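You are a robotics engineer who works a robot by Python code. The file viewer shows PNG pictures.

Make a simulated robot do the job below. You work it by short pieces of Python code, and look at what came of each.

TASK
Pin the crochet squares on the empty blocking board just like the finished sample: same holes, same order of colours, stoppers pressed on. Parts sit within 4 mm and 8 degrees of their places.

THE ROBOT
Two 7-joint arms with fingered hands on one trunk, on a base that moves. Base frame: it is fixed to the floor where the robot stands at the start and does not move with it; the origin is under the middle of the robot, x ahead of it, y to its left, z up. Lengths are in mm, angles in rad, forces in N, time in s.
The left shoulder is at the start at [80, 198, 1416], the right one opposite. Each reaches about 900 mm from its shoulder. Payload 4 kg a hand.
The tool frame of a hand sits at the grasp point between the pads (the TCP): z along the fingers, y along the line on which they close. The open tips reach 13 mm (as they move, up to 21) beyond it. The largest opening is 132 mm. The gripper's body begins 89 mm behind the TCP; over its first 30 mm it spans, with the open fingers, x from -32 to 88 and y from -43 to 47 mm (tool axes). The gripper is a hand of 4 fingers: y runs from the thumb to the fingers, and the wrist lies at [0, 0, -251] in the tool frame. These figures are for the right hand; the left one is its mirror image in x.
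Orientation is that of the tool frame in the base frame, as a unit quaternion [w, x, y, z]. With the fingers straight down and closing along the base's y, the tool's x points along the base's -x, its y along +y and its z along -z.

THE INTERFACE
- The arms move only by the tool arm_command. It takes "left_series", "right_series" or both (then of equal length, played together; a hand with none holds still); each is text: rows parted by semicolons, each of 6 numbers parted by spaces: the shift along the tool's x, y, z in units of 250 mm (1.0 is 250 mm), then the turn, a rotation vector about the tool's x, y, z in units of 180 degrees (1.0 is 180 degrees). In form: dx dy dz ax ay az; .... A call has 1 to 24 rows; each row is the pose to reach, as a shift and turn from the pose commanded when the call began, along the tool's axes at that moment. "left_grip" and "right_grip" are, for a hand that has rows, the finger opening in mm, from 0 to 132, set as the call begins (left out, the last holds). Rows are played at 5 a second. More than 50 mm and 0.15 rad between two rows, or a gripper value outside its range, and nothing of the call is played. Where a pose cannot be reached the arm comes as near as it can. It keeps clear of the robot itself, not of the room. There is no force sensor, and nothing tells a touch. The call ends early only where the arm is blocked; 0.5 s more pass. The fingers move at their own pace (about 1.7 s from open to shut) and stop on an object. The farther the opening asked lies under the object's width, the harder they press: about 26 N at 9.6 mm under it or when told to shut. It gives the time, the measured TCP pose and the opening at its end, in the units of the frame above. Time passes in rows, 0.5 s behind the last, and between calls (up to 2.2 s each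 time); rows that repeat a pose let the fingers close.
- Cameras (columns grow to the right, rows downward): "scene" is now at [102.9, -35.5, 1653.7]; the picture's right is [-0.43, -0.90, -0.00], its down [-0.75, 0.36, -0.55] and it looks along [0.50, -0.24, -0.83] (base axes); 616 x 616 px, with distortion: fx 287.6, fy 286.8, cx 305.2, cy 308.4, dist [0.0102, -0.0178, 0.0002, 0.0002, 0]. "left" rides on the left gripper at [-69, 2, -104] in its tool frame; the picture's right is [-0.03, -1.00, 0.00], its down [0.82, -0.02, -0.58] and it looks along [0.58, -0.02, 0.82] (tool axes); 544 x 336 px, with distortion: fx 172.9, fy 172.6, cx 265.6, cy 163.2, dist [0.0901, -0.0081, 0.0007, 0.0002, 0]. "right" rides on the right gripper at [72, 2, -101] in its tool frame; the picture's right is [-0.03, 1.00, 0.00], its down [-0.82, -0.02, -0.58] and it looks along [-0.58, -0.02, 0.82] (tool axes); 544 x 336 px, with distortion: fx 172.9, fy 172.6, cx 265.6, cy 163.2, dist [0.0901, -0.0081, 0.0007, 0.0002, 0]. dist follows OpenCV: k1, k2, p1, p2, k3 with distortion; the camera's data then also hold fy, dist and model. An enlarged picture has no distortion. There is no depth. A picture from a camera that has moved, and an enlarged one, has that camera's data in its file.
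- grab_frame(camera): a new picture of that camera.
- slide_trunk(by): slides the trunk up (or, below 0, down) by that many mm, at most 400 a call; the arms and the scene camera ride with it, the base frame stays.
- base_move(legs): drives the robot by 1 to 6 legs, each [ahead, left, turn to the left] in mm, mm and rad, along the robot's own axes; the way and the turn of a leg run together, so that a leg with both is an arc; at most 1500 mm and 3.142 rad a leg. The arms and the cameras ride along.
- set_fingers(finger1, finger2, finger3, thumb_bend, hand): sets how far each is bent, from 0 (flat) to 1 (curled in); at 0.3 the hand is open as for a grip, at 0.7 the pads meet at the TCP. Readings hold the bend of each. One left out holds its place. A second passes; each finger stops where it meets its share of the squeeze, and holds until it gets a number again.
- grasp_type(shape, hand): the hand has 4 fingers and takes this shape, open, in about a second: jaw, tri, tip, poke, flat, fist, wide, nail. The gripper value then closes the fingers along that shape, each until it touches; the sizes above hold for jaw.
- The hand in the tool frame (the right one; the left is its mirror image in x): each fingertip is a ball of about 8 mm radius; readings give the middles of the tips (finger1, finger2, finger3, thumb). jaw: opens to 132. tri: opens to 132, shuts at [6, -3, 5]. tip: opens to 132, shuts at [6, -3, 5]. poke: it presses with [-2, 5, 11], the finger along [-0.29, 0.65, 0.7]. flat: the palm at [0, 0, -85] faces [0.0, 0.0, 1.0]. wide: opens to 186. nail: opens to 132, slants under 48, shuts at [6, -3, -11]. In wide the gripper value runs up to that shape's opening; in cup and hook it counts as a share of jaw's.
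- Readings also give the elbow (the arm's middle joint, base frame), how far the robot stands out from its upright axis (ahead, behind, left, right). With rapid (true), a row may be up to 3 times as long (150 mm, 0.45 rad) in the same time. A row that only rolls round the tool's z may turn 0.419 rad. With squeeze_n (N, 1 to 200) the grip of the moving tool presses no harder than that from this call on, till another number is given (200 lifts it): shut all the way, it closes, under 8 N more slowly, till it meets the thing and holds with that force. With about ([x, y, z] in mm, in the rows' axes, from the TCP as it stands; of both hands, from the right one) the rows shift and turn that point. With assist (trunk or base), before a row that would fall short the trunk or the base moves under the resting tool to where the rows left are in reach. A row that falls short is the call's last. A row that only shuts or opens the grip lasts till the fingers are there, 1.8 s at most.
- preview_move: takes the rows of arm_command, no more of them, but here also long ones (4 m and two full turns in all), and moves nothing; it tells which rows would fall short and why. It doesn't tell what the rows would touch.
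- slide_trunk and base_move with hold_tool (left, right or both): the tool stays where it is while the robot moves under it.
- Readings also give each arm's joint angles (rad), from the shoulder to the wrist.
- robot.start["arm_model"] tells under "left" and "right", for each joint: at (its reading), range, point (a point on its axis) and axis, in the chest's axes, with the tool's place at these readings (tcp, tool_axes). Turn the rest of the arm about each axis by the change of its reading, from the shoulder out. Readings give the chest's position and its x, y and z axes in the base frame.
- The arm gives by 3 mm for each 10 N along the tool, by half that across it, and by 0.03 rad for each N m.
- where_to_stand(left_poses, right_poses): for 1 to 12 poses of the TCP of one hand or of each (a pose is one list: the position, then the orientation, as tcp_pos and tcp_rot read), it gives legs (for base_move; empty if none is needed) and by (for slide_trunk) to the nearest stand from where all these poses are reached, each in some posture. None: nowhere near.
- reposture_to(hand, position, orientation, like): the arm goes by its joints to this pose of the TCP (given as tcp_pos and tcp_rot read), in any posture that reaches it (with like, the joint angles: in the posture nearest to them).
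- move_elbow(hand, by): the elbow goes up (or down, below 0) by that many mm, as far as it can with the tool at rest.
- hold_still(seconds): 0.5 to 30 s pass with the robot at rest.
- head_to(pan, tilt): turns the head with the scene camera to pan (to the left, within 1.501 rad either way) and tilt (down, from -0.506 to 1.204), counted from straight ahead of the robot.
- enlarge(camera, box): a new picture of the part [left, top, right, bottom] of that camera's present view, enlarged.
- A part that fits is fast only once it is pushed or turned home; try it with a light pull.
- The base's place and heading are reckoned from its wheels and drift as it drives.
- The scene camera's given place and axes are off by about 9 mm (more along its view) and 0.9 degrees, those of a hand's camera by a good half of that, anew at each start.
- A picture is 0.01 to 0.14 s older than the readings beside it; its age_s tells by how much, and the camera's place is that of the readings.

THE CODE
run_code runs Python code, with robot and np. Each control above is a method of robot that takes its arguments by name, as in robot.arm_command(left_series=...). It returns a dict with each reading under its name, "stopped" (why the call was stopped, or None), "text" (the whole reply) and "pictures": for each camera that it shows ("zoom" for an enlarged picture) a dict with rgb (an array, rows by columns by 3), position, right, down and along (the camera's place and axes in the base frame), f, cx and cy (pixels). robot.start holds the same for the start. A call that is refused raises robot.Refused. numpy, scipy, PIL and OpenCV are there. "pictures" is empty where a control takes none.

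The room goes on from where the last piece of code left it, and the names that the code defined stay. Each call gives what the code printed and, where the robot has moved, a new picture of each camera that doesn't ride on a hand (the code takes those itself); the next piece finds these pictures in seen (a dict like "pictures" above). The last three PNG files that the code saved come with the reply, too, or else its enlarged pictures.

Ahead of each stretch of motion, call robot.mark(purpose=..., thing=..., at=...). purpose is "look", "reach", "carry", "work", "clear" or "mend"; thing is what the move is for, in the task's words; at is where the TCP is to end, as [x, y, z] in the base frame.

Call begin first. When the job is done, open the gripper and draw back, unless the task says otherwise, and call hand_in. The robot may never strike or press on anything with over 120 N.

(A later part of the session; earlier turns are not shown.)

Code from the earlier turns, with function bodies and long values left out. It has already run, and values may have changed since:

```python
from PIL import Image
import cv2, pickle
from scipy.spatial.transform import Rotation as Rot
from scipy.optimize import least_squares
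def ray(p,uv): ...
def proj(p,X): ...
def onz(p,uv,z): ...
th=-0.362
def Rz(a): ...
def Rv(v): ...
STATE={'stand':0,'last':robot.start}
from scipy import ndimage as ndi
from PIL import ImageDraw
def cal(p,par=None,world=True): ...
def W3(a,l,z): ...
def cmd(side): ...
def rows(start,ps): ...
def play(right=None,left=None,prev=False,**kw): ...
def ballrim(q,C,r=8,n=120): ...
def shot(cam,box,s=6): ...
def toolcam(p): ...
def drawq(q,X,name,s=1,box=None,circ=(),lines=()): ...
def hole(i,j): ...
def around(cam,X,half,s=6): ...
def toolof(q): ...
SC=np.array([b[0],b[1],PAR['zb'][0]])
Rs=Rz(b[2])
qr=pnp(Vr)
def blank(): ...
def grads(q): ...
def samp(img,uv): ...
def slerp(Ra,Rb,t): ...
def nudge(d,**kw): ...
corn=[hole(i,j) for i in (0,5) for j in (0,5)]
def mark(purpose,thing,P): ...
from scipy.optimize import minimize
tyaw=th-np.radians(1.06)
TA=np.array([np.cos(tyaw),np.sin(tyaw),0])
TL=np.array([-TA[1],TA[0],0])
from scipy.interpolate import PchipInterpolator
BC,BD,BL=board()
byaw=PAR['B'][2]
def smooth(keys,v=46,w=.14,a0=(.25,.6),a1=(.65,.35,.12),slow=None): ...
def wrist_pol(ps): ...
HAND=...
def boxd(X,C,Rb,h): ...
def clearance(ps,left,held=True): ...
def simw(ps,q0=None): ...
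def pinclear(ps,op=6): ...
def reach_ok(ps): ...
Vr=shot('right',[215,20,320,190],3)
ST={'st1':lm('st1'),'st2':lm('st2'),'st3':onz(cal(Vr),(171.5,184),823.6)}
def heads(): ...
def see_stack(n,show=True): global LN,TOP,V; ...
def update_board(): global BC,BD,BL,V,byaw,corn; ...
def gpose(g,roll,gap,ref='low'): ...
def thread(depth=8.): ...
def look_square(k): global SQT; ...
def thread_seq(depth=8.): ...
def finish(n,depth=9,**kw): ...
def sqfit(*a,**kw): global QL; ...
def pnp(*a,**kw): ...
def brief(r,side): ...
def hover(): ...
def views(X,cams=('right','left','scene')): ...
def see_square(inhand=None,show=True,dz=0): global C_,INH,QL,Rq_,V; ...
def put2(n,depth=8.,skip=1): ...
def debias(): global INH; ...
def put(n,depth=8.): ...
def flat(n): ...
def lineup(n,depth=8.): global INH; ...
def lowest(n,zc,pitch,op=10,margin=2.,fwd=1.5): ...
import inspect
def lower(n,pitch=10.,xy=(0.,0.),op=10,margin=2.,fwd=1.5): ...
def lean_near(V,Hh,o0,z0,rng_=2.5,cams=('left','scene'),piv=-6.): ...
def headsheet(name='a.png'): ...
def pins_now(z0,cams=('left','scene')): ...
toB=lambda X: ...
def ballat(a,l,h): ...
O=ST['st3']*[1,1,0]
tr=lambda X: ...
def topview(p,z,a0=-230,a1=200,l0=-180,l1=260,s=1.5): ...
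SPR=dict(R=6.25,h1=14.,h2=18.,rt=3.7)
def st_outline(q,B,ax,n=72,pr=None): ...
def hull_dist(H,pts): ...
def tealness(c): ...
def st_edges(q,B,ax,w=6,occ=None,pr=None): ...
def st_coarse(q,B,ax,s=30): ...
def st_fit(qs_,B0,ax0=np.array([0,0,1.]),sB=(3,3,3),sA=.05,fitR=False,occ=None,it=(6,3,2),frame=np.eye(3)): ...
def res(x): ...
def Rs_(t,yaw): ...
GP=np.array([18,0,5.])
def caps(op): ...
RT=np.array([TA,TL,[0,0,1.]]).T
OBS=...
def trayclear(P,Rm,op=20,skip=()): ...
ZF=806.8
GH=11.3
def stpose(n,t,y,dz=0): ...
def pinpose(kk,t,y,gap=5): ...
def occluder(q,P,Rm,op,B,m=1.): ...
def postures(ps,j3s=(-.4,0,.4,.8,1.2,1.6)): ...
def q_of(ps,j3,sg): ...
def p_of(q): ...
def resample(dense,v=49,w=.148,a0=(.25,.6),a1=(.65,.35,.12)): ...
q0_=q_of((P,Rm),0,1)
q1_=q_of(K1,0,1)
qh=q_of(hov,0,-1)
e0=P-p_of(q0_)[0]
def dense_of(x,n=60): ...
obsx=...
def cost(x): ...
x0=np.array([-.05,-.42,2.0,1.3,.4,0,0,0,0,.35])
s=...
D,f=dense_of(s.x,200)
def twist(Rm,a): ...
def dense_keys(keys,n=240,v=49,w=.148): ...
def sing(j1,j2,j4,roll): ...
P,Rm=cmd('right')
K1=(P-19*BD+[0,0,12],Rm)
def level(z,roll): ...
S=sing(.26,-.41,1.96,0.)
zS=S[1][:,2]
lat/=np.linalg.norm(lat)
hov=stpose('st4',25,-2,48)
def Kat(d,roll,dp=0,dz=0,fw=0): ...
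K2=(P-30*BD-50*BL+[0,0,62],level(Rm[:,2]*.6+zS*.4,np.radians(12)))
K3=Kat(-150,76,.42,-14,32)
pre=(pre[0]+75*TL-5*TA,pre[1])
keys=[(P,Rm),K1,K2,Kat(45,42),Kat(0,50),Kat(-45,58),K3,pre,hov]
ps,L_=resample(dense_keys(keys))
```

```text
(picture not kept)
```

```python
def ypr(Rm):
    z=Rm[:,2]; yaw=np.arctan2(z[1],z[0]); pit=np.arcsin(-z[2]); R0=level(z,0); return yaw,pit,np.arctan2(Rm[:,0]@R0[:,1],Rm[:,0]@R0[:,0])
def from_ypr(y,p,r): return level(np.array([np.cos(y)*np.cos(p),np.sin(y)*np.cos(p),-np.sin(p)]),r)
K2=(P-30*BD-50*BL+[0,0,68],level(Rm[:,2]*.6+zS*.4,0))
K3=Kat(-160,76,.38,-4,32)
keys=[(P,Rm),K1,K2,Kat(45,42),Kat(0,50),Kat(-45,58),K3,pre,hov]
Y=np.array([np.r_[a,ypr(b)] for a,b in keys]); print(np.round(np.degrees(Y[:,3:])))
t=np.r_[0,np.cumsum(np.linalg.norm(np.diff(Y[:,:3],axis=0),axis=1))]; t/=t[-1]
r0=Y[0,5]; r1=Y[-1,5]-2*np.pi; Y[:,5]=r0+(r1-r0)*np.interp(t,[0,t[1],t[2],t[6],t[7],1],[0,0,.05,.70,.93,1])
D=[(y[:3],from_ypr(*y[3:])) for y in PchipInterpolator(t,Y)(np.linspace(0,1,300))]
ps,L_=resample(D,v=49,w=.26); print(len(ps),L_,clearance(ps[1:],[],held=False),pinclear([(P,Rm)]+ps,19))
for p_,q_ in zip(ps,simw(ps)): print(np.round(tr(p_[0])),np.round(RT.T@p_[1][:,2],2),np.round(q_,2))
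if len(ps)<=24: print(robot.preview_move(right_series=rows(cmd('right'),ps))['text'])
blank()
```

```text
[[  2.  12.  -2.]
 [  2.  12.  -2.]
 [  0.   8.   0.]
 [ -3.   1.  42.]
 [ -3.   1.  50.]
 [ -3.   1.  58.]
 [ -3.  22.  76.]
 [-22.  57.  90.]
 [-24.  65.  90.]]
24 20.406782272599088 {'sample': 2} 10.6
[ -5. 644. 904.] [ 0.89  0.4  -0.21] [-0.55 -0.08  0.    1.57  1.58  0.85  1.19]
[-14. 633. 927.] [ 0.9   0.39 -0.2 ] [-0.56 -0.15  0.05  1.66  1.62  0.89  1.09]
[ -6. 602. 962.] [ 0.91  0.38 -0.15] [-0.51 -0.25  0.1   1.77  1.62  0.87  0.9 ]
[  9. 566. 973.] [ 0.93  0.36 -0.11] [-0.42 -0.32  0.1   1.83  1.6   0.76  0.72]
[ 20. 538. 978.] [ 0.93  0.35 -0.08] [-0.33 -0.36  0.1   1.85  1.57  0.66  0.55]
[ 32. 512. 981.] [ 0.94  0.34 -0.05] [-0.23 -0.4   0.1   1.87  1.54  0.56  0.38]
[ 42. 487. 983.] [ 0.94  0.33 -0.03] [-0.12 -0.42  0.1   1.88  1.51  0.44  0.21]
[ 53. 461. 984.] [ 0.94  0.33 -0.02] [-0.   -0.44  0.1   1.89  1.49  0.3   0.05]
[ 64. 433. 984.] [ 0.94  0.33 -0.02] [ 0.14 -0.49  0.16  1.87  1.43  0.14 -0.06]
[ 73. 405. 984.] [ 0.94  0.33 -0.02] [ 0.29 -0.36 -0.1   2.01  1.49 -0.03 -0.29]
[ 83. 377. 984.] [ 0.94  0.33 -0.02] [ 0.43 -0.33 -0.15  2.03  1.58 -0.2  -0.56]
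[ 95. 350. 984.] [ 0.94  0.33 -0.04] [ 0.56 -0.3  -0.15  2.03  1.51 -0.35 -0.66]
[112. 328. 983.] [ 0.94  0.33 -0.11] [ 0.66 -0.27 -0.1   2.02  1.27 -0.51 -0.59]
[130. 307. 982.] [ 0.92  0.32 -0.2 ] [ 0.73 -0.23 -0.05  2.01  1.09 -0.69 -0.54]
[146. 285. 981.] [ 0.9   0.31 -0.31] [ 0.79 -0.17  0.    1.99  0.99 -0.9  -0.57]
[159. 257. 978.] [ 0.86  0.3  -0.41] [ 0.85 -0.11  0.05  1.95  0.97 -1.1  -0.66]
[161. 222. 969.] [ 0.82  0.24 -0.52] [ 0.9  -0.04  0.05  1.94  0.92 -1.29 -0.76]
[153. 180. 953.] [ 0.75  0.15 -0.64] [ 0.95  0.01  0.05  1.93  0.86 -1.46 -0.84]
[141. 137. 934.] [ 0.67  0.07 -0.74] [ 0.99  0.06  0.05  1.89  0.81 -1.6  -0.93]
[132.  95. 915.] [ 0.58  0.01 -0.81] [ 1.05  0.13  0.05  1.8   0.79 -1.71 -1.07]
[133.  50. 897.] [ 0.5  -0.01 -0.87] [ 1.11  0.26  0.    1.67  0.79 -1.77 -1.28]
[136.  21. 886.] [ 0.45 -0.01 -0.89] [ 1.15  0.33  0.    1.55  0.78 -1.78 -1.43]
[138.   6. 880.] [ 0.43 -0.01 -0.9 ] [ 1.17  0.38  0.    1.47  0.77 -1.77 -1.52]
[138.   1. 878.] [ 0.42 -0.01 -0.91] [ 1.18  0.39  0.    1.45  0.77 -1.76 -1.55]
right hand would fall short: row 16, 17, 18, 19, 20, 21, 22, 23, 24 (row 16: the arm would meet the robot's body; short by 11.0 mm and 2.059 rad; another posture of the arm reaches the last pose; with assist the robot looks for a place from which the rows are in reach)
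right fingertips at the last pose, as now bent (base frame): [[607.0, -652.0, 864.0], [637.0, -666.0, 879.0], [627.0, -686.0, 880.0], [597.0, -674.0, 865.0]]
at 281 s; pictures: scene, z.png
```

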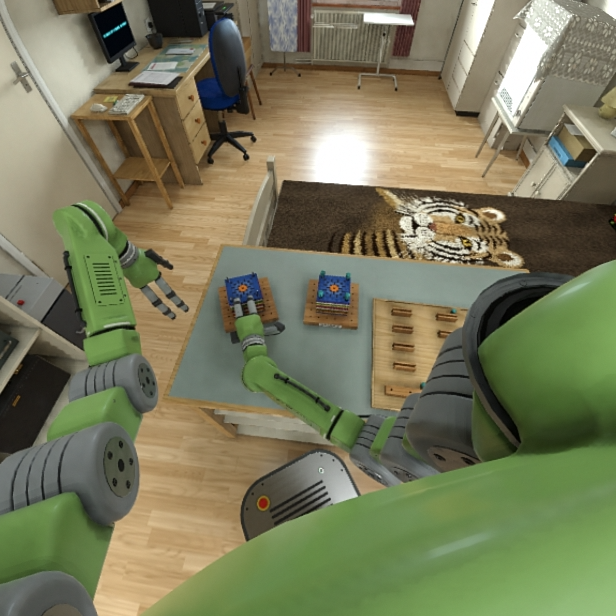

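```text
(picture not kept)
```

```python
def rows(start,ps):
    P0_,R0_=start; out=[]; prev=np.zeros(3)
    for P_,R_ in ps:
        rv=Rot.from_matrix(R0_.T@R_).as_rotvec(); n=np.linalg.norm(rv)
        if n>1e-6:
            alt=rv*(1-2*np.pi/n)
            if np.linalg.norm(alt-prev)<np.linalg.norm(rv-prev): rv=alt
        prev=rv; out.append(' '.join('%.5f'%v for v in np.r_[R0_.T@(P_-P0_)/250,rv/np.pi]))
    return '; '.join(out)
S=sing(.26,-.36,1.99,0.); zS=S[1][:,2]; lat=np.cross([0,0,1.],zS); lat/=np.linalg.norm(lat); print(tr(S[0]),zS)
K2=(P-30*BD-45*BL+[0,0,72],level(Rm[:,2]*.6+zS*.4,0))
K3=Kat(-175,76,.45,-16,40)
keys=[(P,Rm),K1,K2,Kat(45,42),Kat(0,50),Kat(-45,58),K3,pre,hov]
Y=np.array([np.r_[a,ypr(b)] for a,b in keys])
t=np.r_[0,np.cumsum(np.linalg.norm(np.diff(Y[:,:3],axis=0),axis=1))]; t/=t[-1]
r0=Y[0,5]; r1=Y[-1,5]-2*np.pi; Y[:,5]=r0+(r1-r0)*np.interp(t,[0,t[1],t[2],t[6],t[7],1],[0,0,.07,.72,.93,1])
D=[(y[:3],from_ypr(*y[3:])) for y in PchipInterpolator(t,Y)(np.linspace(0,1,300))]
ps,L_=resample(D,v=49,w=.27); print(len(ps),L_,clearance(ps[1:],[],held=False),pinclear([(P,Rm)]+ps,19))
for p_,q_ in zip(ps,simw(ps)): print(np.round(tr(p_[0])),np.round(q_,2),round(boxd(HAND@p_[1].T+p_[0],*obsx['sample']).min()),round(boxd(HAND@p_[1].T+p_[0],*obsx['pins']).min()))
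if len(ps)<=24: print(robot.preview_move(right_series=rows(cmd('right'),ps))['text'])
blank()
```

```text
[  89.    415.79 1024.11] [ 1.   -0.04  0.06]
24 20.209505729819636 {} 10.6
[ -5. 644. 904.] [-0.55 -0.08  0.    1.57  1.58  0.85  1.19] 130 6
[-14. 634. 927.] [-0.57 -0.15  0.05  1.65  1.61  0.89  1.08] 132 26
[ -7. 605. 963.] [-0.53 -0.25  0.1   1.75  1.56  0.87  0.88] 123 34
[  6. 575. 985.] [-0.44 -0.33  0.16  1.79  1.53  0.78  0.67] 99 44
[  23.  548. 1000.] [-0.34 -0.37  0.16  1.83  1.51  0.68  0.48] 82 68
[  40.  522. 1012.] [-0.23 -0.39  0.16  1.86  1.49  0.55  0.3 ] 62 94
[  56.  495. 1020.] [-0.11 -0.44  0.21  1.85  1.46  0.42  0.14] 54 110
[  70.  467. 1024.] [ 0.02 -0.48  0.26  1.83  1.41  0.28  0.02] 68 128
[  82.  436. 1024.] [ 0.17 -0.49  0.26  1.84  1.27  0.11 -0.02] 62 154
[  93.  404. 1024.] [ 0.32 -0.34 -0.05  2.01  1.57 -0.07 -0.48] 46 188
[ 104.  373. 1024.] [ 0.46 -0.3  -0.1   2.03  1.6  -0.24 -0.68] 40 211
[ 120.  345. 1023.] [ 0.59 -0.28 -0.05  2.01  1.41 -0.39 -0.66] 39 239
[ 140.  322. 1021.] [ 0.68 -0.24  0.    1.99  1.17 -0.57 -0.56] 56 253
[ 160.  299. 1017.] [ 0.74 -0.18  0.05  1.97  1.03 -0.78 -0.54] 59 270
[ 179.  275. 1013.] [ 0.8  -0.1   0.1   1.93  0.96 -1.   -0.58] 77 297
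[ 189.  245. 1005.] [ 0.86 -0.01  0.1   1.9   0.95 -1.22 -0.69] 93 326
[182. 206. 986.] [ 0.91  0.03  0.1   1.89  0.9  -1.39 -0.79] 115 354
[165. 168. 962.] [ 0.95  0.05  0.1   1.88  0.85 -1.52 -0.86] 130 383
[147. 132. 939.] [ 1.    0.07  0.1   1.84  0.81 -1.62 -0.95] 158 416
[133.  93. 915.] [ 1.05  0.11  0.1   1.76  0.79 -1.71 -1.08] 194 458
[132.  50. 896.] [ 1.11  0.23  0.05  1.64  0.79 -1.77 -1.28] 237 501
[135.  21. 885.] [ 1.15  0.33  0.    1.55  0.78 -1.78 -1.43] 268 531
[137.   6. 880.] [ 1.17  0.38  0.    1.47  0.77 -1.77 -1.52] 284 548
[138.   1. 878.] [ 1.18  0.39  0.    1.45  0.77 -1.76 -1.55] 290 554
every row is in reach
right fingertips at the last pose, as now bent (base frame): [[607.0, -652.0, 864.0], [637.0, -666.0, 879.0], [627.0, -686.0, 880.0], [597.0, -674.0, 865.0]]
at 281 s; pictures: scene, z.png
```

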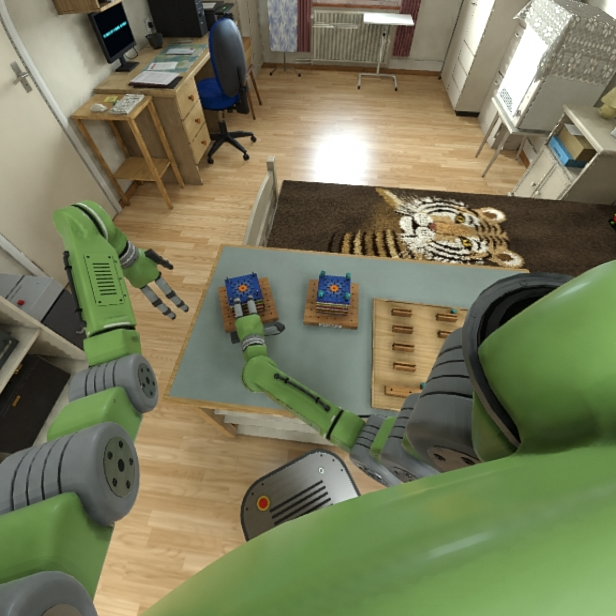

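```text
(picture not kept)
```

```python
mark('reach','stopper',hov[0]); r=play(ps,rapid=True); print(r['stopped'],r['right_joint angles'])
def st_look(n,name='a.png',ax=np.array([0,0,1.]),B=None,s=30):
    global Vr,qr
    B=np.r_[ST[n][:2],ZF] if B is None else B
    Vr=around('right',[B,B+[0,0,17]],32); qr=cal(Vr); Bc,sc=st_coarse(qr,B,ax,s)
    d=(B-qr['position']); d/=np.linalg.norm(d); F=np.array([np.cross(qr['down'],d),qr['down']-d*(d@qr['down']),d]).T; F/=np.linalg.norm(F,axis=0)
    o=st_fit([qr],Bc,ax,sB=(3,3,6),sA=.008,frame=F,it=(9,5,3,2)); Pt,Rt=toolof(qr)
    print(n,'match %.2f'%sc,'edges',o[3],'res %.2f'%o[4],'base by size',np.round(RT.T@(o[0]-B),2),'on floor',np.round(RT.T@(onz(qr,proj(qr,o[0]),ZF)-B),2),'axis',np.round(o[1],3))
    im=drawq(qr,[],None,1); dd=ImageDraw.Draw(im)
    for p_ in st_outline(qr,o[0],o[1])[0]: dd.point([round(p_[0]),round(p_[1])],fill=(255,255,0))
    for e in o[5][0]: dd.point([round(e[0]),round(e[1])],fill=(255,0,255))
    im.save(name); return o[0],Pt,Rt
Bs,Pt,Rt=st_look('st4'); print('tool true-cmd',Pt-cmd('right')[0],np.degrees(Rot.from_matrix(Rt@cmd('right')[1].T).as_rotvec()))
g=robot.grab_frame(camera='right')['pictures']['right']; Image.fromarray(g['rgb']).resize((1088,672),Image.BICUBIC).save('b.png')
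```

```text
t=287.0 tcp [ 614.88 -669.87  876.6 ] grip 8.1
None [1.178, 0.372, 0.047, 1.422, 0.775, -1.759, -1.553]
st4 match 0.85 edges [48] res 0.32 base by size [-0.8  -0.06  0.71] on floor [-0.37 -0.07  0.  ] axis [-0.    0.01  1.  ]
tool true-cmd [ 2.24 -1.12 -0.84] [ 0.19 -0.31  0.19]
at 287 s; pictures: scene, a.png, b.png
```

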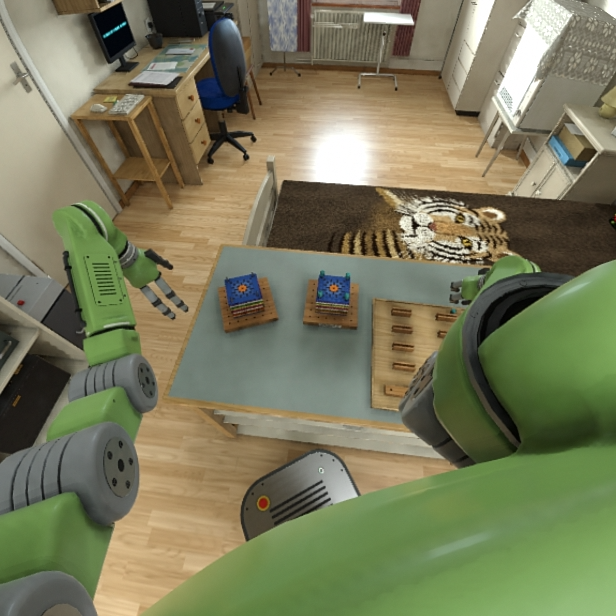

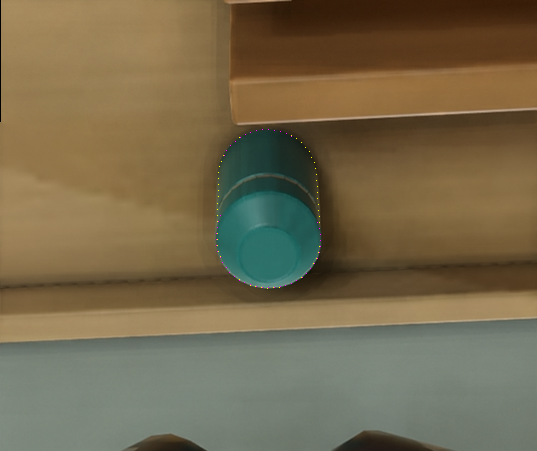

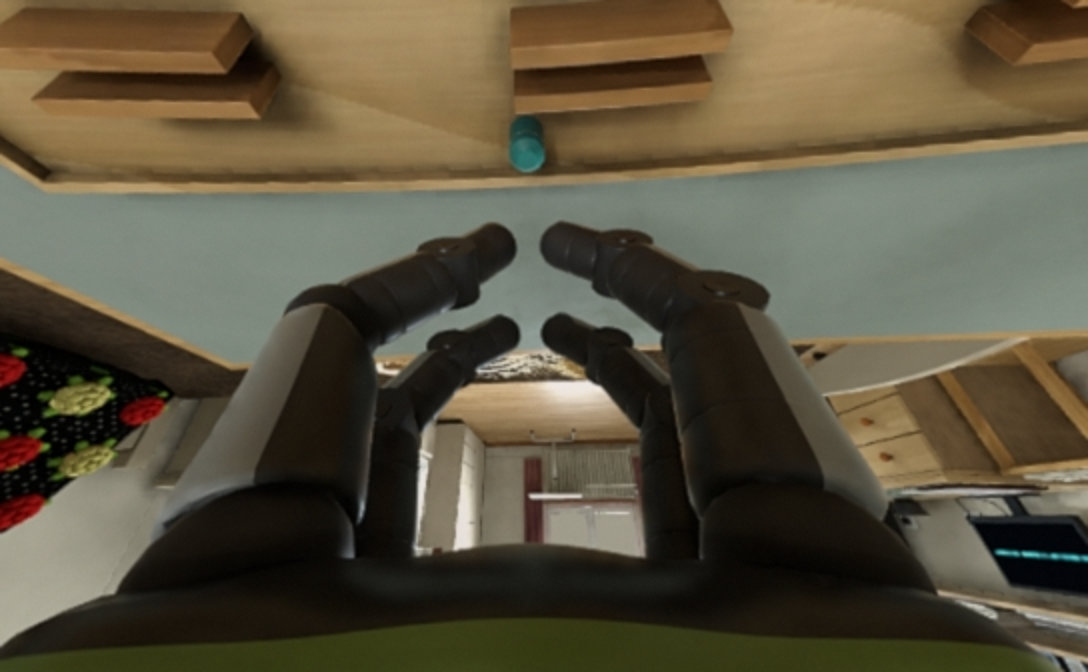

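```python
update_board(); see_stack(12,show=False); headsheet('c.png')
def st_down(n,t,y,Bs,Pt,op=20,gain=.6):
    Rm=Rs_(t,tyaw+np.radians(y)); Pc,Rc=cmd('right'); e=Pt-Pc; G=(np.r_[Bs[:2],ZF+GH]-Rm@GP-gain*e,Rm); h=Pc[2]-G[0][2]
    ps=[(G[0]+(Pc-G[0])*[f,f,g],Rm) for f,g in ((.7,.85),(.25,.52),(0,.24),(0,.07),(0,0))]
    mark('reach','stopper',G[0]); play(ps,right_grip=op,squeeze_n=3)
def st_ingrip(n,B=None):
    Bs,Pt,Rt=st_look(n,B=B,s=40); f=STATE['last']['right_fingertips']; print('fingertips',f)
    g=Pt+Rt@GP; print('  grip point from the stopper base (ahead, left, up)',np.round(RT.T@(g-Bs),2),' tool true-cmd',np.round(RT.T@(Pt-cmd('right')[0]),1),'height by readings',round(g[2]-ZF,1)); return Bs,Pt,Rt
Bs0=Bs+.5*(onz(qr,proj(qr,Bs),ZF)-Bs)
st_down('st4',25,-2,Bs0,Pt); Bs,Pt,Rt=st_ingrip('st4')
```

```text
board [789.27 -20.59   2.48] moved [ 0.06 -0.07 -0.01] 31 holes, median 0.08
top square [ 3.06  1.15 68.26] expected h 70.0 tilt [ 0.01  0.04 -0.46] [1.0, 1.0]
  lean {(1, 1): ([1.4, 0.0], [0.71, 0.8]), (1, 4): ([1.2, -0.3], [0.73, 0.8]), (4, 1): ([1.2, 0.0], [0.8, 0.78]), (4, 4): ([1.3, 0.4], [0.72, 0.72])}
  best fit of the heads 0.24296067059481227
 t=288.3 tcp [ 613.28 -670.27  829.2 ] grip 19.4
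st4 match 0.60 edges [39] res 1.08 base by size [-1.91  1.13 -0.25] on floor [-2.14  1.14  0.  ] axis [-0.01 -0.07  1.  ]
fingertips [[18.6, 17.1, 6.3], [-18.8, 18.3, 5.4], [-17.7, -18.1, 4.1], [18.5, -17.0, 5.1]]
  grip point from the stopper base (ahead, left, up) [ 1.48 -1.45 10.66]  tool true-cmd [ 1.6 -0.4 -1.4] height by readings 10.4
at 288 s; pictures: scene, c.png, a.png
```

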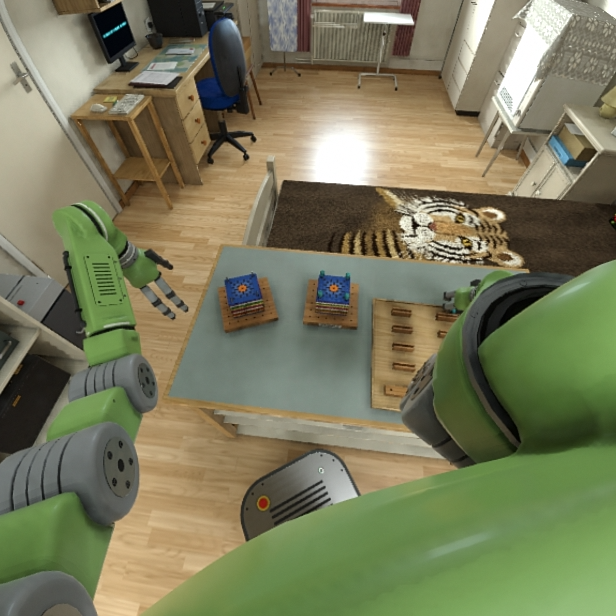

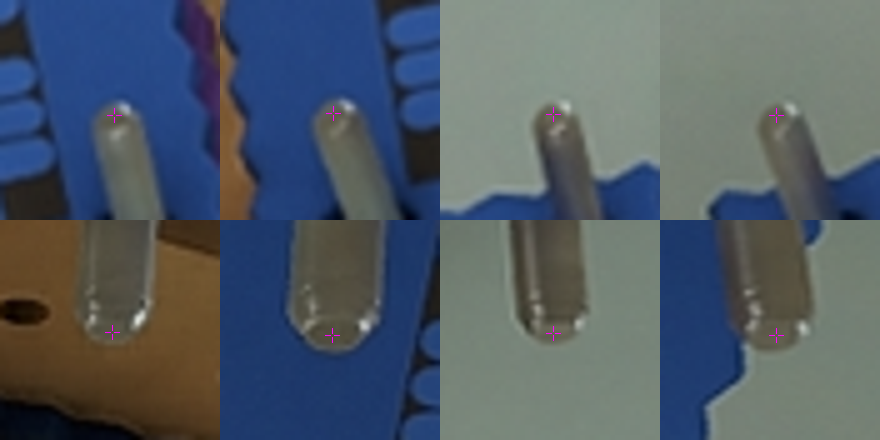

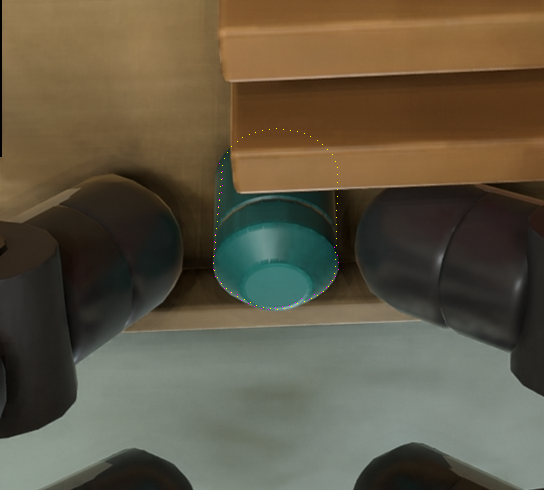

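```python
def box_occ(q,B,m=2.5):
    c=q['position']; D=np.linalg.norm(B-c); near=[o for o in OBS if boxd(B[None],*o)[0]<60]
    def f(uv):
        d=ray(q,uv); X=c+d*np.linspace(D-70,D-6,48)[:,None]
        return any((boxd(X,*o)<m).any() for o in near)
    return f
def st_solve(qr,B,name='a.png',ax=np.array([0,0,1.]),occ=None,sA=1e-4,s=30,coarse=True):
    Bc,sc=st_coarse(qr,B,ax,s) if coarse else (B,1)
    d=(B-qr['position']); d/=np.linalg.norm(d); F=np.array([np.cross(qr['down'],d),qr['down']-d*(d@qr['down']),d]).T; F/=np.linalg.norm(F,axis=0)
    o=st_fit([qr],Bc,ax,sB=(3,3,6),sA=sA,frame=F,it=(10,6,3,2),occ=[occ] if occ else None)
    im=drawq(qr,[],None,1); dd=ImageDraw.Draw(im)
    for p_ in st_outline(qr,o[0],o[1])[0]: dd.point([round(p_[0]),round(p_[1])],fill=(255,255,0))
    for e in o[5][0]: dd.point([round(e[0]),round(e[1])],fill=(255,0,255))
    uv=proj(qr,o[0]+o[1]*9); im.crop((int(uv[0]-160),int(uv[1]-130),int(uv[0]+160),int(uv[1]+130))).resize((800,650),Image.BICUBIC).save(name); return o
B=np.r_[ST['st4'][:2],ZF]
o=st_solve(qr,Bs,occ=box_occ(qr,B),coarse=False); print(o[3],o[4],RT.T@(o[0]-B),'grip from base',RT.T@(Pt+Rt@GP-o[0]))
qt=toolcam(Vr)
im=drawq(qt,[GP],None,1.6,circ=[ballrim(qt,np.array([18,y,5.])) for y in (17.7,-17.7)]); im.save('b.png')
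```

```text
[33] 0.7060608180280541 [-2.36  0.46  0.32] grip from base [ 1.93 -0.77 10.1 ]
at 288 s; pictures: a.png, b.png
```

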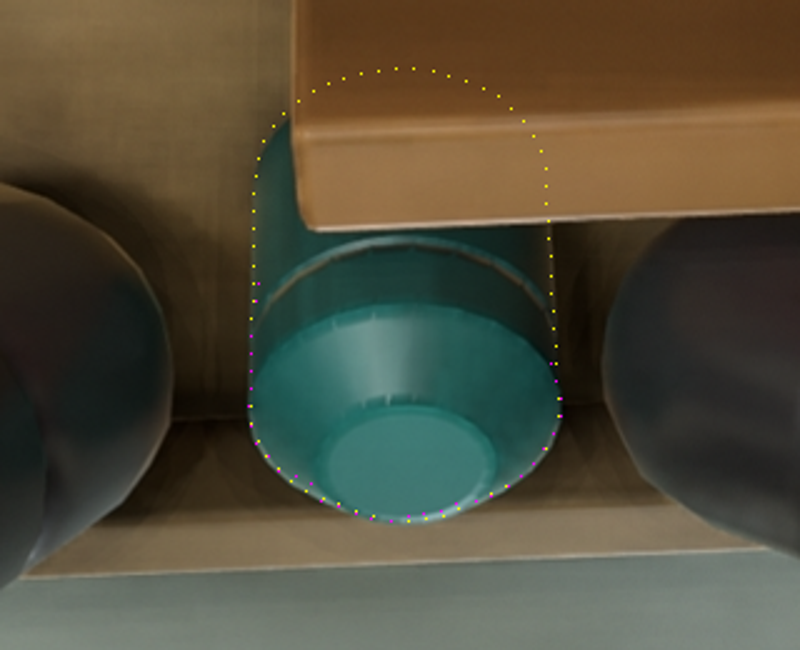

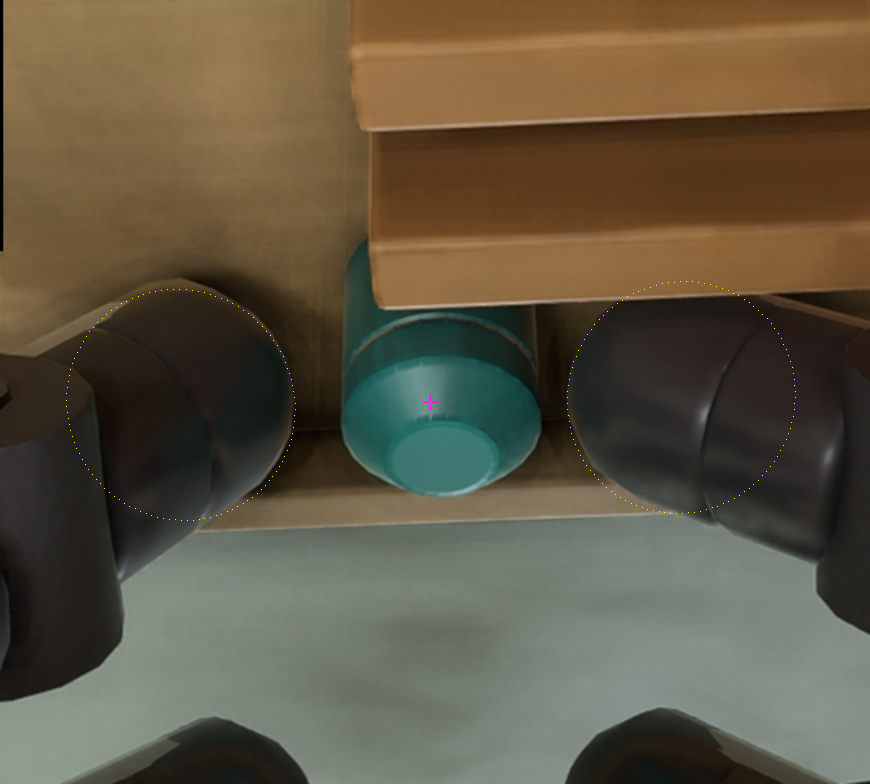

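```python
nudge(-1.1*TA+.5*TL+[0,0,.5])
def st_ingrip(n,B=None,name='a.png'):
    global Vr,qr
    B0=np.r_[ST[n][:2],ZF]; Vr=around('right',[B0,B0+[0,0,17]],32); qr=cal(Vr); Pt,Rt=toolof(qr)
    g=Pt+Rt@GP; guess=g-[0,0,GH] if B is None else B; best_=None
    for d in ((0,0),(1.5,0),(-1.5,0),(0,1.2),(0,-1.2)):
        o=st_solve(qr,guess+d[0]*TA+d[1]*TL,name,occ=box_occ(qr,B0),coarse=False); sc=o[3][0]/(.4+o[4])
        if best_ is None or sc>best_[0]: best_=(sc,o)
    o=st_solve(qr,best_[1][0],name,occ=box_occ(qr,B0),coarse=False); fl=onz(qr,proj(qr,o[0]),ZF)
    print(n,'edges',o[3],'res %.2f'%o[4],'grip point from the base (ahead,left,up): by size',np.round(RT.T@(g-o[0]),2),'by height',np.round(RT.T@(g-fl),2),'by place',np.round(RT.T@(g-B0),2),STATE['last']['right_fingertips']); return o[0],Pt,Rt
ST['st4'][:2]=Bs0[:2]; Bs,Pt,Rt=st_ingrip('st4')
```

```text
t=288.8 tcp [ 613.18 -669.17  828.9 ] grip 19.4
st4 edges [32] res 0.73 grip point from the base (ahead,left,up): by size [ 1.67 -0.22 10.38] by height [ 0.43 -0.17 11.69] by place [ 0.66  0.83 11.69] [[18.6, 17.1, 6.3], [-18.8, 18.3, 5.4], [-17.7, -18.1, 4.1], [18.5, -17.0, 5.1]]
at 289 s; pictures: scene, a.png
```

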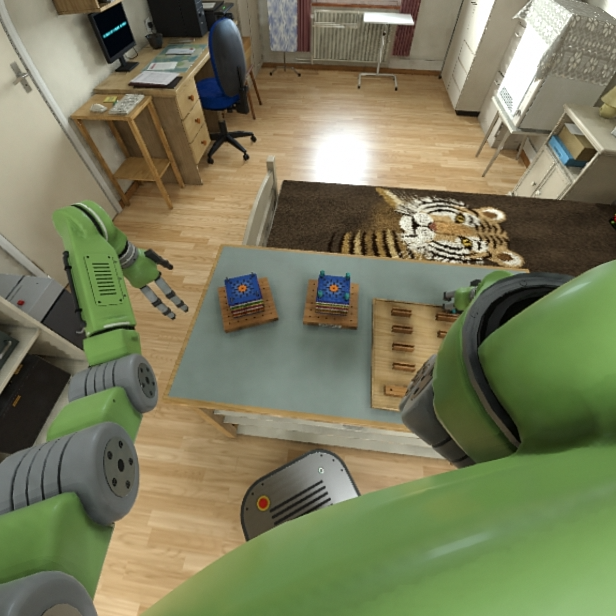

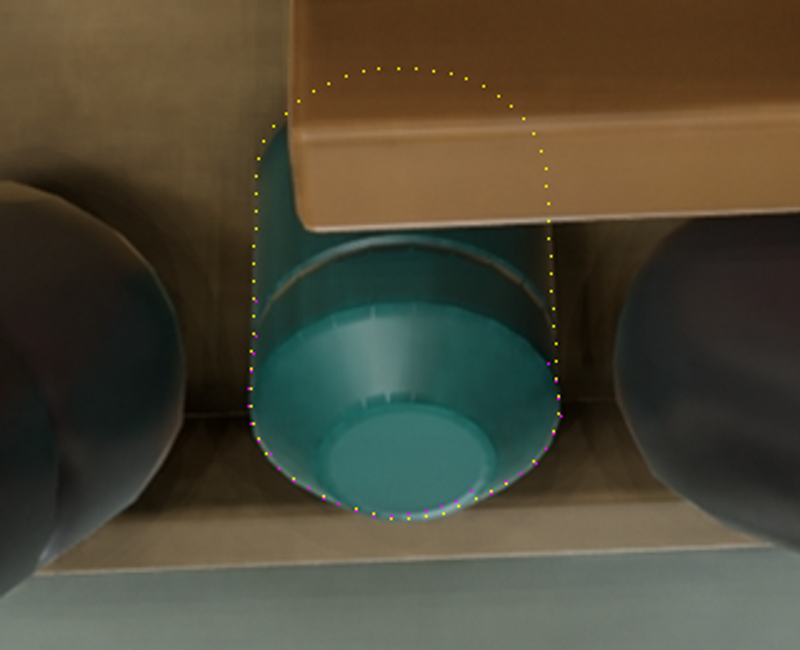

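```python
SPR['R']=6.83
def st_carry_path(kk,t,y,gap=6,gh=10.9):
    P,Rm=cmd('right'); Re=Rs_(t,byaw+np.radians(y)); end=(heads()[kk]+[0,0,gap+gh]-Re@GP,Re); a0=tr(P); a1=tr(end[0]); zc=972+(t-25)*.3
    W=lambda a,l,z:O+a*TA+l*TL+[0,0,z]
    am=max(a0[0],-20)
    K=[(P,Rm),(P+[0,0,28],Rm),(W(a0[0]*.6+am*.4,a0[1]*.8+45,915),slerp(Rm,Re,.1)),(W(am*.7+a1[0]*.3,290,zc),slerp(Rm,Re,.4)),(W(am*.3+a1[0]*.7,480,zc),slerp(Rm,Re,.75)),(end[0]-42*TL+[0,0,16],slerp(Rm,Re,.98)),(end[0]-8*TL+[0,0,2],Re),end]
    return smooth(K,v=49,w=.148,a0=(.12,.35,.7),a1=(.6,.3,.1,.02))
def st_clear(ps):
    X,r=caps(14); X=np.r_[X,[GP+[4,0,10]]]; r=np.r_[r,7]; out={}
    for n,o in obsx.items():
        if n!='table': out[n]=round(min(min((boxd(X@R_.T+P_,*o)-r).min(),boxd(HAND@R_.T+P_,*o).min()) for P_,R_ in ps),1)
    return out
TILT,YB,KK=25,-38,(4,1)
ps=st_carry_path(KK,TILT,YB); print(len(ps),st_clear(ps)); ok=reach_ok(ps); print([np.round(q_,2) for q_ in simw(ps)[::4]])
def in_hand(name='b.png',B=None,ax=None,sA=.06):
    global Vr,qt
    Vr=shot('right',[225,70,305,165]); qt=toolcam(Vr); up=Rs_(TILT,0).T@[0,0,1.] if ax is None else ax
    o=st_solve(qt,GP-up*10.9 if B is None else B,name,ax=up,sA=sA,s=20); d=Rs_(TILT,0)@(GP-o[0]); a=Rs_(TILT,0)@o[1]
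    print('in hand: edges',o[3],'res %.2f'%o[4],'grip point from base',np.round(d,2),'axis deg',np.round(np.degrees(a[:2]),1),'opening',STATE['last']['right_gripper_width']); return o[0],o[1]
if ok:
    mark('carry','stopper',ps[-1][0]); play([cmd('right')],right_grip=11.4,squeeze_n=3); play(ps)
    BT,AT=in_hand()
    V=views(corn+[hole(*KK)+[0,0,125]],('left','scene'))
    uv=proj(V['left'],heads()[KK]+[0,0,8]); drawq(V['left'],[heads()[KK]],'c.png',4,box=(uv[0]-80,uv[1]-70,uv[0]+80,uv[1]+90))
```

```text
20 {'sample': np.float64(16.2), 'pins': np.float64(-0.9)}
[array([ 1.18,  0.37,  0.  ,  1.35,  0.71, -1.61, -1.65]), array([ 0.99,  0.23,  0.16,  1.68,  0.81, -2.03, -1.18]), array([ 0.53,  0.11,  0.31,  1.79,  0.71, -2.22, -0.64]), array([ 0.07,  0.26,  0.31,  1.56,  0.5 , -2.22, -0.19]), array([-0.2 ,  0.67,  0.1 ,  1.1 ,  0.28, -2.  ,  0.06])]
 t=289.7 tcp [ 613.08 -669.07  828.7 ] grip 13.2
 t=294.8 tcp [842.98 -66.71 948.5 ] grip 12.9
in hand: edges [49] res 0.87 grip point from base [-2.6  -0.02 14.47] axis deg [ 9.9 -1.6] opening 12.9
at 295 s; pictures: scene, b.png, c.png
```

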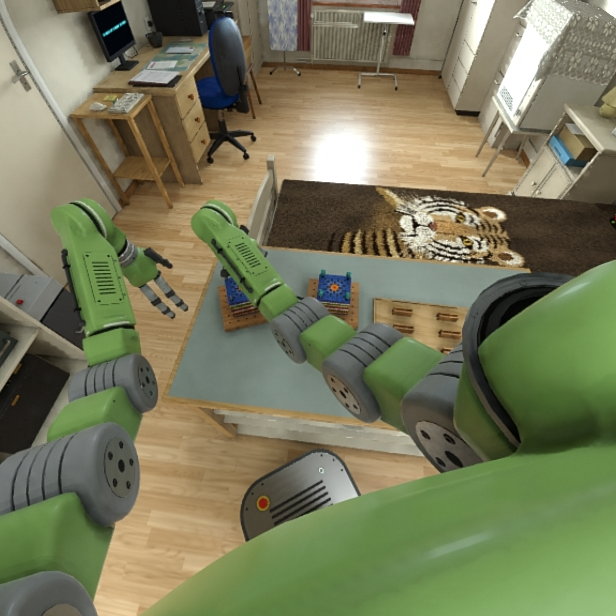

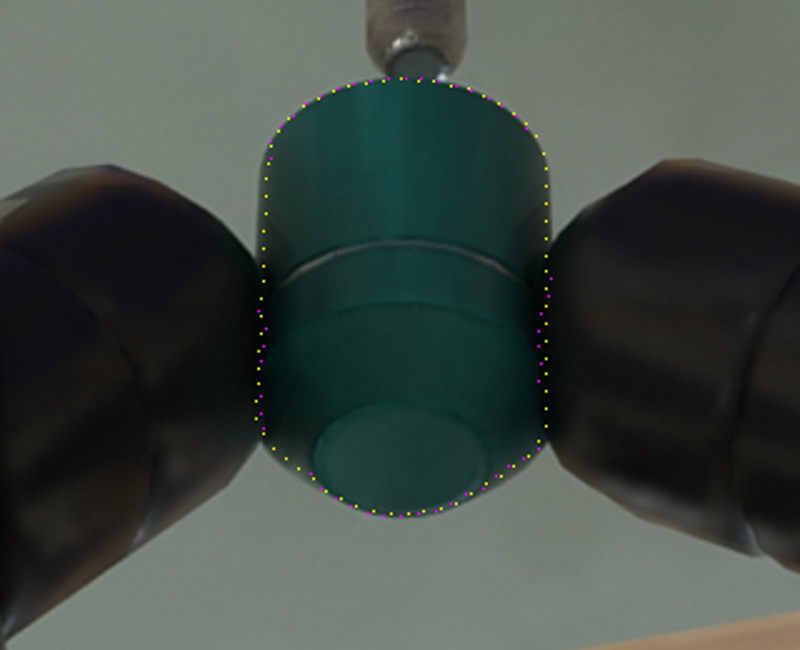

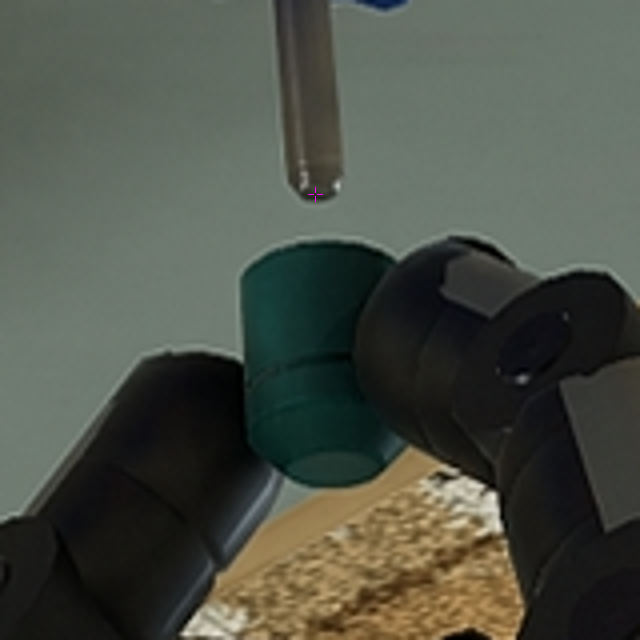

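```python
def edge_pts(q,p,n,w,test):
    im=q.get('_f')
    if im is None: im=q['_f']=cv2.GaussianBlur(q['rgb'].astype(np.float32),(0,0),.6)
    t=np.arange(-w-3,w+3.01,.25); out=[]
    for pi,ni in zip(p,n):
        pts=pi+t[:,None]*ni
        if pts.min()<1 or pts[:,0].max()>im.shape[1]-2 or pts[:,1].max()>im.shape[0]-2: continue
        c=np.stack([ndi.map_coordinates(im[...,j],[pts[:,1],pts[:,0]],order=1) for j in range(3)],1)
        g=np.linalg.norm(c[4:]-c[:-4],axis=1); g[:10]=0; g[-10:]=0; i=g.argmax()+2
        if i<=12 or i>=len(t)-13: continue
        ci=c[i-9:i-5].mean(0); co=c[i+6:i+10].mean(0)
        if not test(ci,co,c[:max(i-9,1)].mean(0)): continue
        v=(c-ci)@(co-ci)/((co-ci)@(co-ci)+1e-9); seg=np.clip(v[i-6:i+7],0,1); out.append(pi+ni*(t[i-6]-.125+.25*(1-seg).sum()))
    return np.array(out).reshape(-1,2)
def st_test(ci,co,cin):
    return np.linalg.norm(ci-co)>28 and co.max()>62 and not tealness(co) and (cin[1]+6)/(cin[0]+6)>1.15
def st_edges(q,B,ax,w=6,occ=None,pr=None):
    p,n,H=st_outline(q,B,ax,n=110,pr=pr)
    if occ is not None: m=np.array([not occ(x) for x in p]); p,n=p[m],n[m]
    return edge_pts(q,p,n,w,st_test)
def rod_sides(q,A,B,r=2.25,n=24):
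    X=A+(B-A)*np.linspace(0,1,n)[:,None]; sd=np.cross(B-A,X-q['position']); sd/=np.linalg.norm(sd,axis=1,keepdims=True); c=proj(q,X); a=proj(q,X+r*sd); b=proj(q,X-r*sd); return c,a,b
def rod_off(q,A,B,w=14):
    """sideways miss (mm at B) of the pin in the picture, by the best shift of both edges"""
    c,a,b=rod_sides(q,A,B); n=(a-c); sc=np.linalg.norm(n[-1])/2.25; n/=np.linalg.norm(n,axis=1)[:,None]; gx,gy=grads(q); S_=[]; ds=np.arange(-w,w+.01,.1)
    for d in ds:
        e=[np.linalg.norm(samp(gx,p_+d*n)*n[:,0,None]+samp(gy,p_+d*n)*n[:,1,None],axis=1) for p_ in (a,b)]; S_.append(np.sqrt(e[0]*e[1]).mean())
    d=ds[np.argmax(S_)]; sd=np.cross(B-A,B-q['position']); return sd/np.linalg.norm(sd)*d/sc
def moved(q,d): q2=dict(q); q2['position']=q['position']+d; return q2
def st_over(kk,B0=None,name='a.png',take=True,zr=(76,91),sA=.08):
    global V,Vr,qw,QL_
    Hd=heads()[kk]; H0=hole(*kk)+[0,0,-6]; axp=(Hd-H0)/101; A,Bp=H0+axp*(zr[0]+6),H0+axp*(zr[1]+6)
    if take: V=views(corn+[hole(*kk)+[0,0,125]],('left',)); Vr=shot('right',[215,45,315,165])
    qw=cal(Vr); dw=rod_off(qw,A,Bp,w=26); qw=moved(qw,-dw); dl=rod_off(V['left'],A,Bp,w=5); QL_=moved(V['left'],-dl)
    Pt,Rt=toolof(qw); up=Rs_(TILT,0).T@[0,0,1.]; B0=Pt+Rt@(GP-up*11) if B0 is None else B0; ax0=Rt@up
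    a=np.cross(ax0,[1,0,0]); a/=np.linalg.norm(a); b=np.cross(ax0,a); x=np.zeros(7); sg=np.array([3,3,3,sA,sA,2,2.]); hh=np.cross(Rt[:,1],[0,0,1.])
    B1=st_coarse(QL_,B0,ax0,10)[0]; x[:3]=B1-B0; x[5:]=[(B1-B0)@hh,(B1-B0)[2]]
    un=lambda x:(B0+x[:3],ax0+x[3]*a+x[4]*b,[moved(qw,x[5]*hh+[0,0,x[6]]),QL_])
    for ws in ((16,5),(9,3),(4,2),(3,2)):
        B,ax,Q=un(x); E=[st_edges(q_,B,ax,w) for q_,w in zip(Q,ws)]
        def res(x):
            B,ax,Q=un(x); return np.concatenate([hull_dist(st_outline(q_,B,ax)[2],e)/s_ for q_,e,s_ in zip(Q,E,(1.,.5)) if len(e)]+[x/sg])
        s=least_squares(res,x,x_scale=sg,loss='soft_l1',jac='3-point'); x=s.x
    B,ax,Q=un(x); ax=ax/np.linalg.norm(ax); Pt,Rt=toolof(Q[0]); Hr=Rz(-np.arctan2(-Rt[1,0],-Rt[0,0]))
    print('rod miss wrist %.1f left %.2f'%(np.linalg.norm(dw),np.linalg.norm(dl)),'edges',[len(e) for e in E],'res %.2f'%np.median(np.abs(s.fun[:-7])),'cam shift',np.round(x[5:],1))
    print('  rim - pin head (board axes)',np.round(Rz(-byaw)@(B-Hd),2),'axis deg',np.round(np.degrees((Rz(-byaw)@ax)[:2]),1),'grip point from base (hand axes)',np.round(Hr@(Pt+Rt@GP-B),2))
    ims=[]
    for q_,e,r_,s_ in zip(Q,E,(170,68),(1.4,3.5)):
        uv=proj(q_,B+ax*3); bx=np.array([uv[0]-r_*.8,uv[1]-r_,uv[0]+r_*.8,uv[1]+r_]).astype(int); im=drawq(q_,[Hd],None,s_,box=bx); dd=ImageDraw.Draw(im); c,a_,b_=rod_sides(q_,A,Bp,n=10)
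        for pts,col in ((np.r_[st_outline(q_,B,ax)[0],a_,b_],(255,255,0)),(e,(255,0,255))):
            for p_ in (pts-bx[:2]+.5)*s_-.5: dd.point([round(p_[0]),round(p_[1])],fill=col)
        ims.append(im)
    out=Image.new('RGB',(sum(i.width for i in ims),ims[0].height)); out.paste(ims[0],(0,0)); out.paste(ims[1],(ims[0].width,0)); out.save(name)
    return B,ax,Pt,Rt
B_,AX_,Pt,Rt=st_over(KK)
```

```text
rod miss wrist 1.3 left 0.07 edges [74, 65] res 0.33 cam shift [-2.3  0.9]
  rim - pin head (board axes) [ 0.17 -0.84  7.11] axis deg [ 0.6 -1.3] grip point from base (hand axes) [-0.93  0.06 11.66]
Traceback (most recent call last):
  File "code148", line 55, in <module>
    B_,AX_,Pt,Rt=st_over(KK)
                 ~~~~~~~^^^^
  File "code148", line 49, in st_over
    uv=proj(q_,B+ax*3); bx=np.array([uv[0]-r_*.8,uv[1]-r_,uv[0]+r_*.8,uv[1]+r_]).astype(int); im=drawq(q_,[Hd],None,s_,box=bx); dd=ImageDraw.Draw(im); c,a_,b_=rod_sides(q_,A,Bp,n=10)
                                                                                                 ~~~~~^^^^^^^^^^^^^^^^^^^^^^^^
  File "code25", line 15, in drawq
    if box: box=[int(b) for b in box]; im=im.crop(box); o=np.array(box[:2])
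       ^^^
ValueError: The truth value of an array with more than one element is ambiguous. Use a.any() or a.all()
at 295 s; pictures: 1461_zoom.png, 1462_zoom.png, 1463_zoom.png
```

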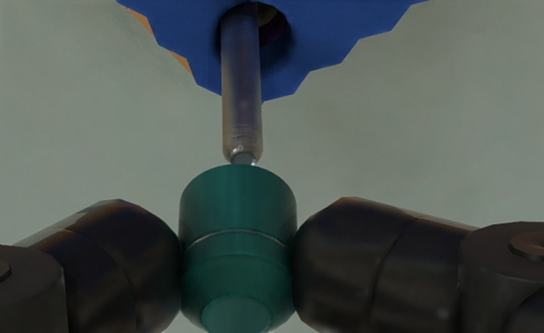

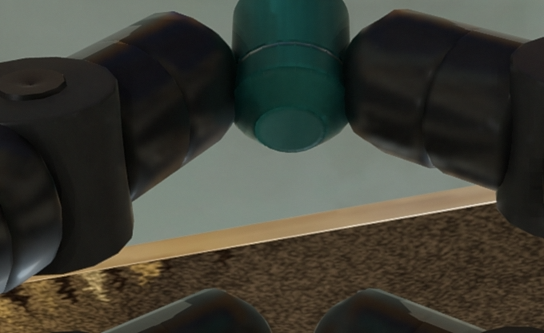

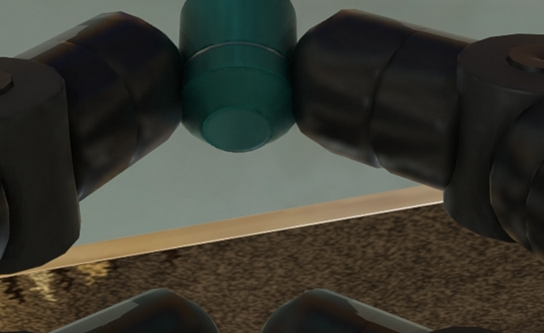

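```python
src=inspect.getsource(st_over).replace("im=drawq(q_,[Hd],None,s_,box=bx)","im=drawq(q_,[Hd],None,s_,box=list(bx))")
exec(src); ST_OVER_SRC=src
B_,AX_,Pt,Rt=st_over(KK,take=False)
```

```text
rod miss wrist 1.3 left 0.07 edges [74, 65] res 0.33 cam shift [-2.3  0.9]
  rim - pin head (board axes) [ 0.17 -0.84  7.11] axis deg [ 0.6 -1.3] grip point from base (hand axes) [-0.93  0.06 11.66]
at 295 s; pictures: a.png
```

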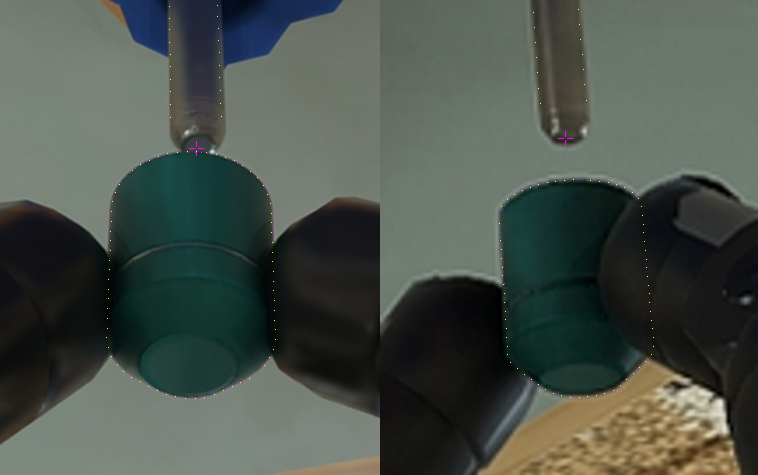

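```python
def st_to(B,kk,gap,gain=1.):
    P,Rm=cmd('right'); d=heads()[kk]+[0,0,gap]-B; d[:2]*=gain
    ps=[(P+d*[.8,.8,.6],Rm),(P+d,Rm)]; mark('work','stopper',ps[-1][0]); play(ps)
st_to(B_,KK,1.8); B_,AX_,Pt,Rt=st_over(KK,zr=(76,88))
```

```text
t=295.6 tcp [843.78 -66.81 943.2 ] grip 12.9
rod miss wrist 0.9 left 0.03 edges [68, 62] res 0.36 cam shift [-1.6  1.5]
  rim - pin head (board axes) [ 1.09 -0.28  2.84] axis deg [ 0.4 -1.1] grip point from base (hand axes) [-0.86  0.04 11.56]
at 296 s; pictures: scene, a.png
```

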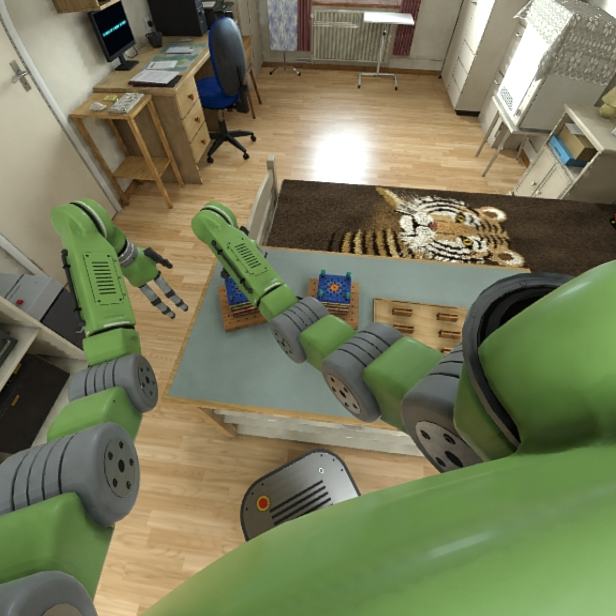

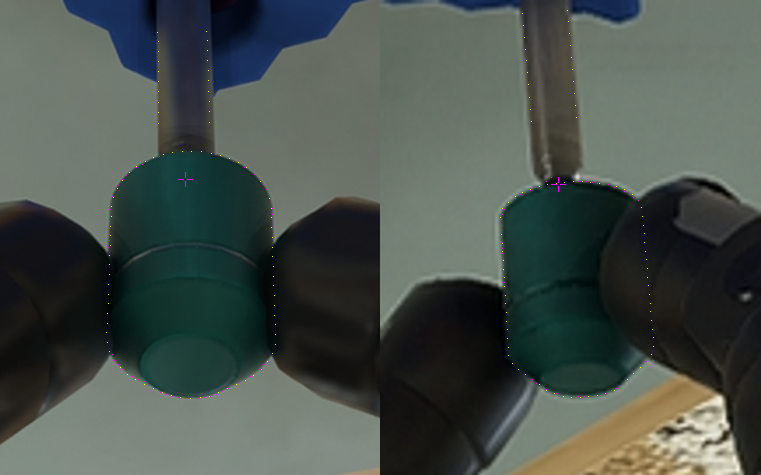

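```python
def st_on(B,kk,depth=4.,gain=1.):
    P,Rm=cmd('right'); d=heads()[kk]-B; e=np.r_[d[:2]*gain,0]; g=-d[2]
    ps=[(P+e+[0,0,-max(g-1.6,0)],Rm),(P+e+[0,0,-g-.6],Rm),(P+e+[0,0,-g-depth],Rm)]; mark('work','stopper',ps[-1][0]); play(ps)
st_on(B_,KK); B_,AX_,Pt,Rt=st_over(KK,zr=(74,83))
```

```text
t=296.6 tcp [843.18 -67.11 936.  ] grip 12.9
rod miss wrist 0.8 left 0.10 edges [69, 59] res 0.38 cam shift [-3.3  0.7]
  rim - pin head (board axes) [-0.1  -0.37 -3.42] axis deg [ 0.4 -1.1] grip point from base (hand axes) [-0.9   0.05 11.6 ]
at 297 s; pictures: scene, a.png
```

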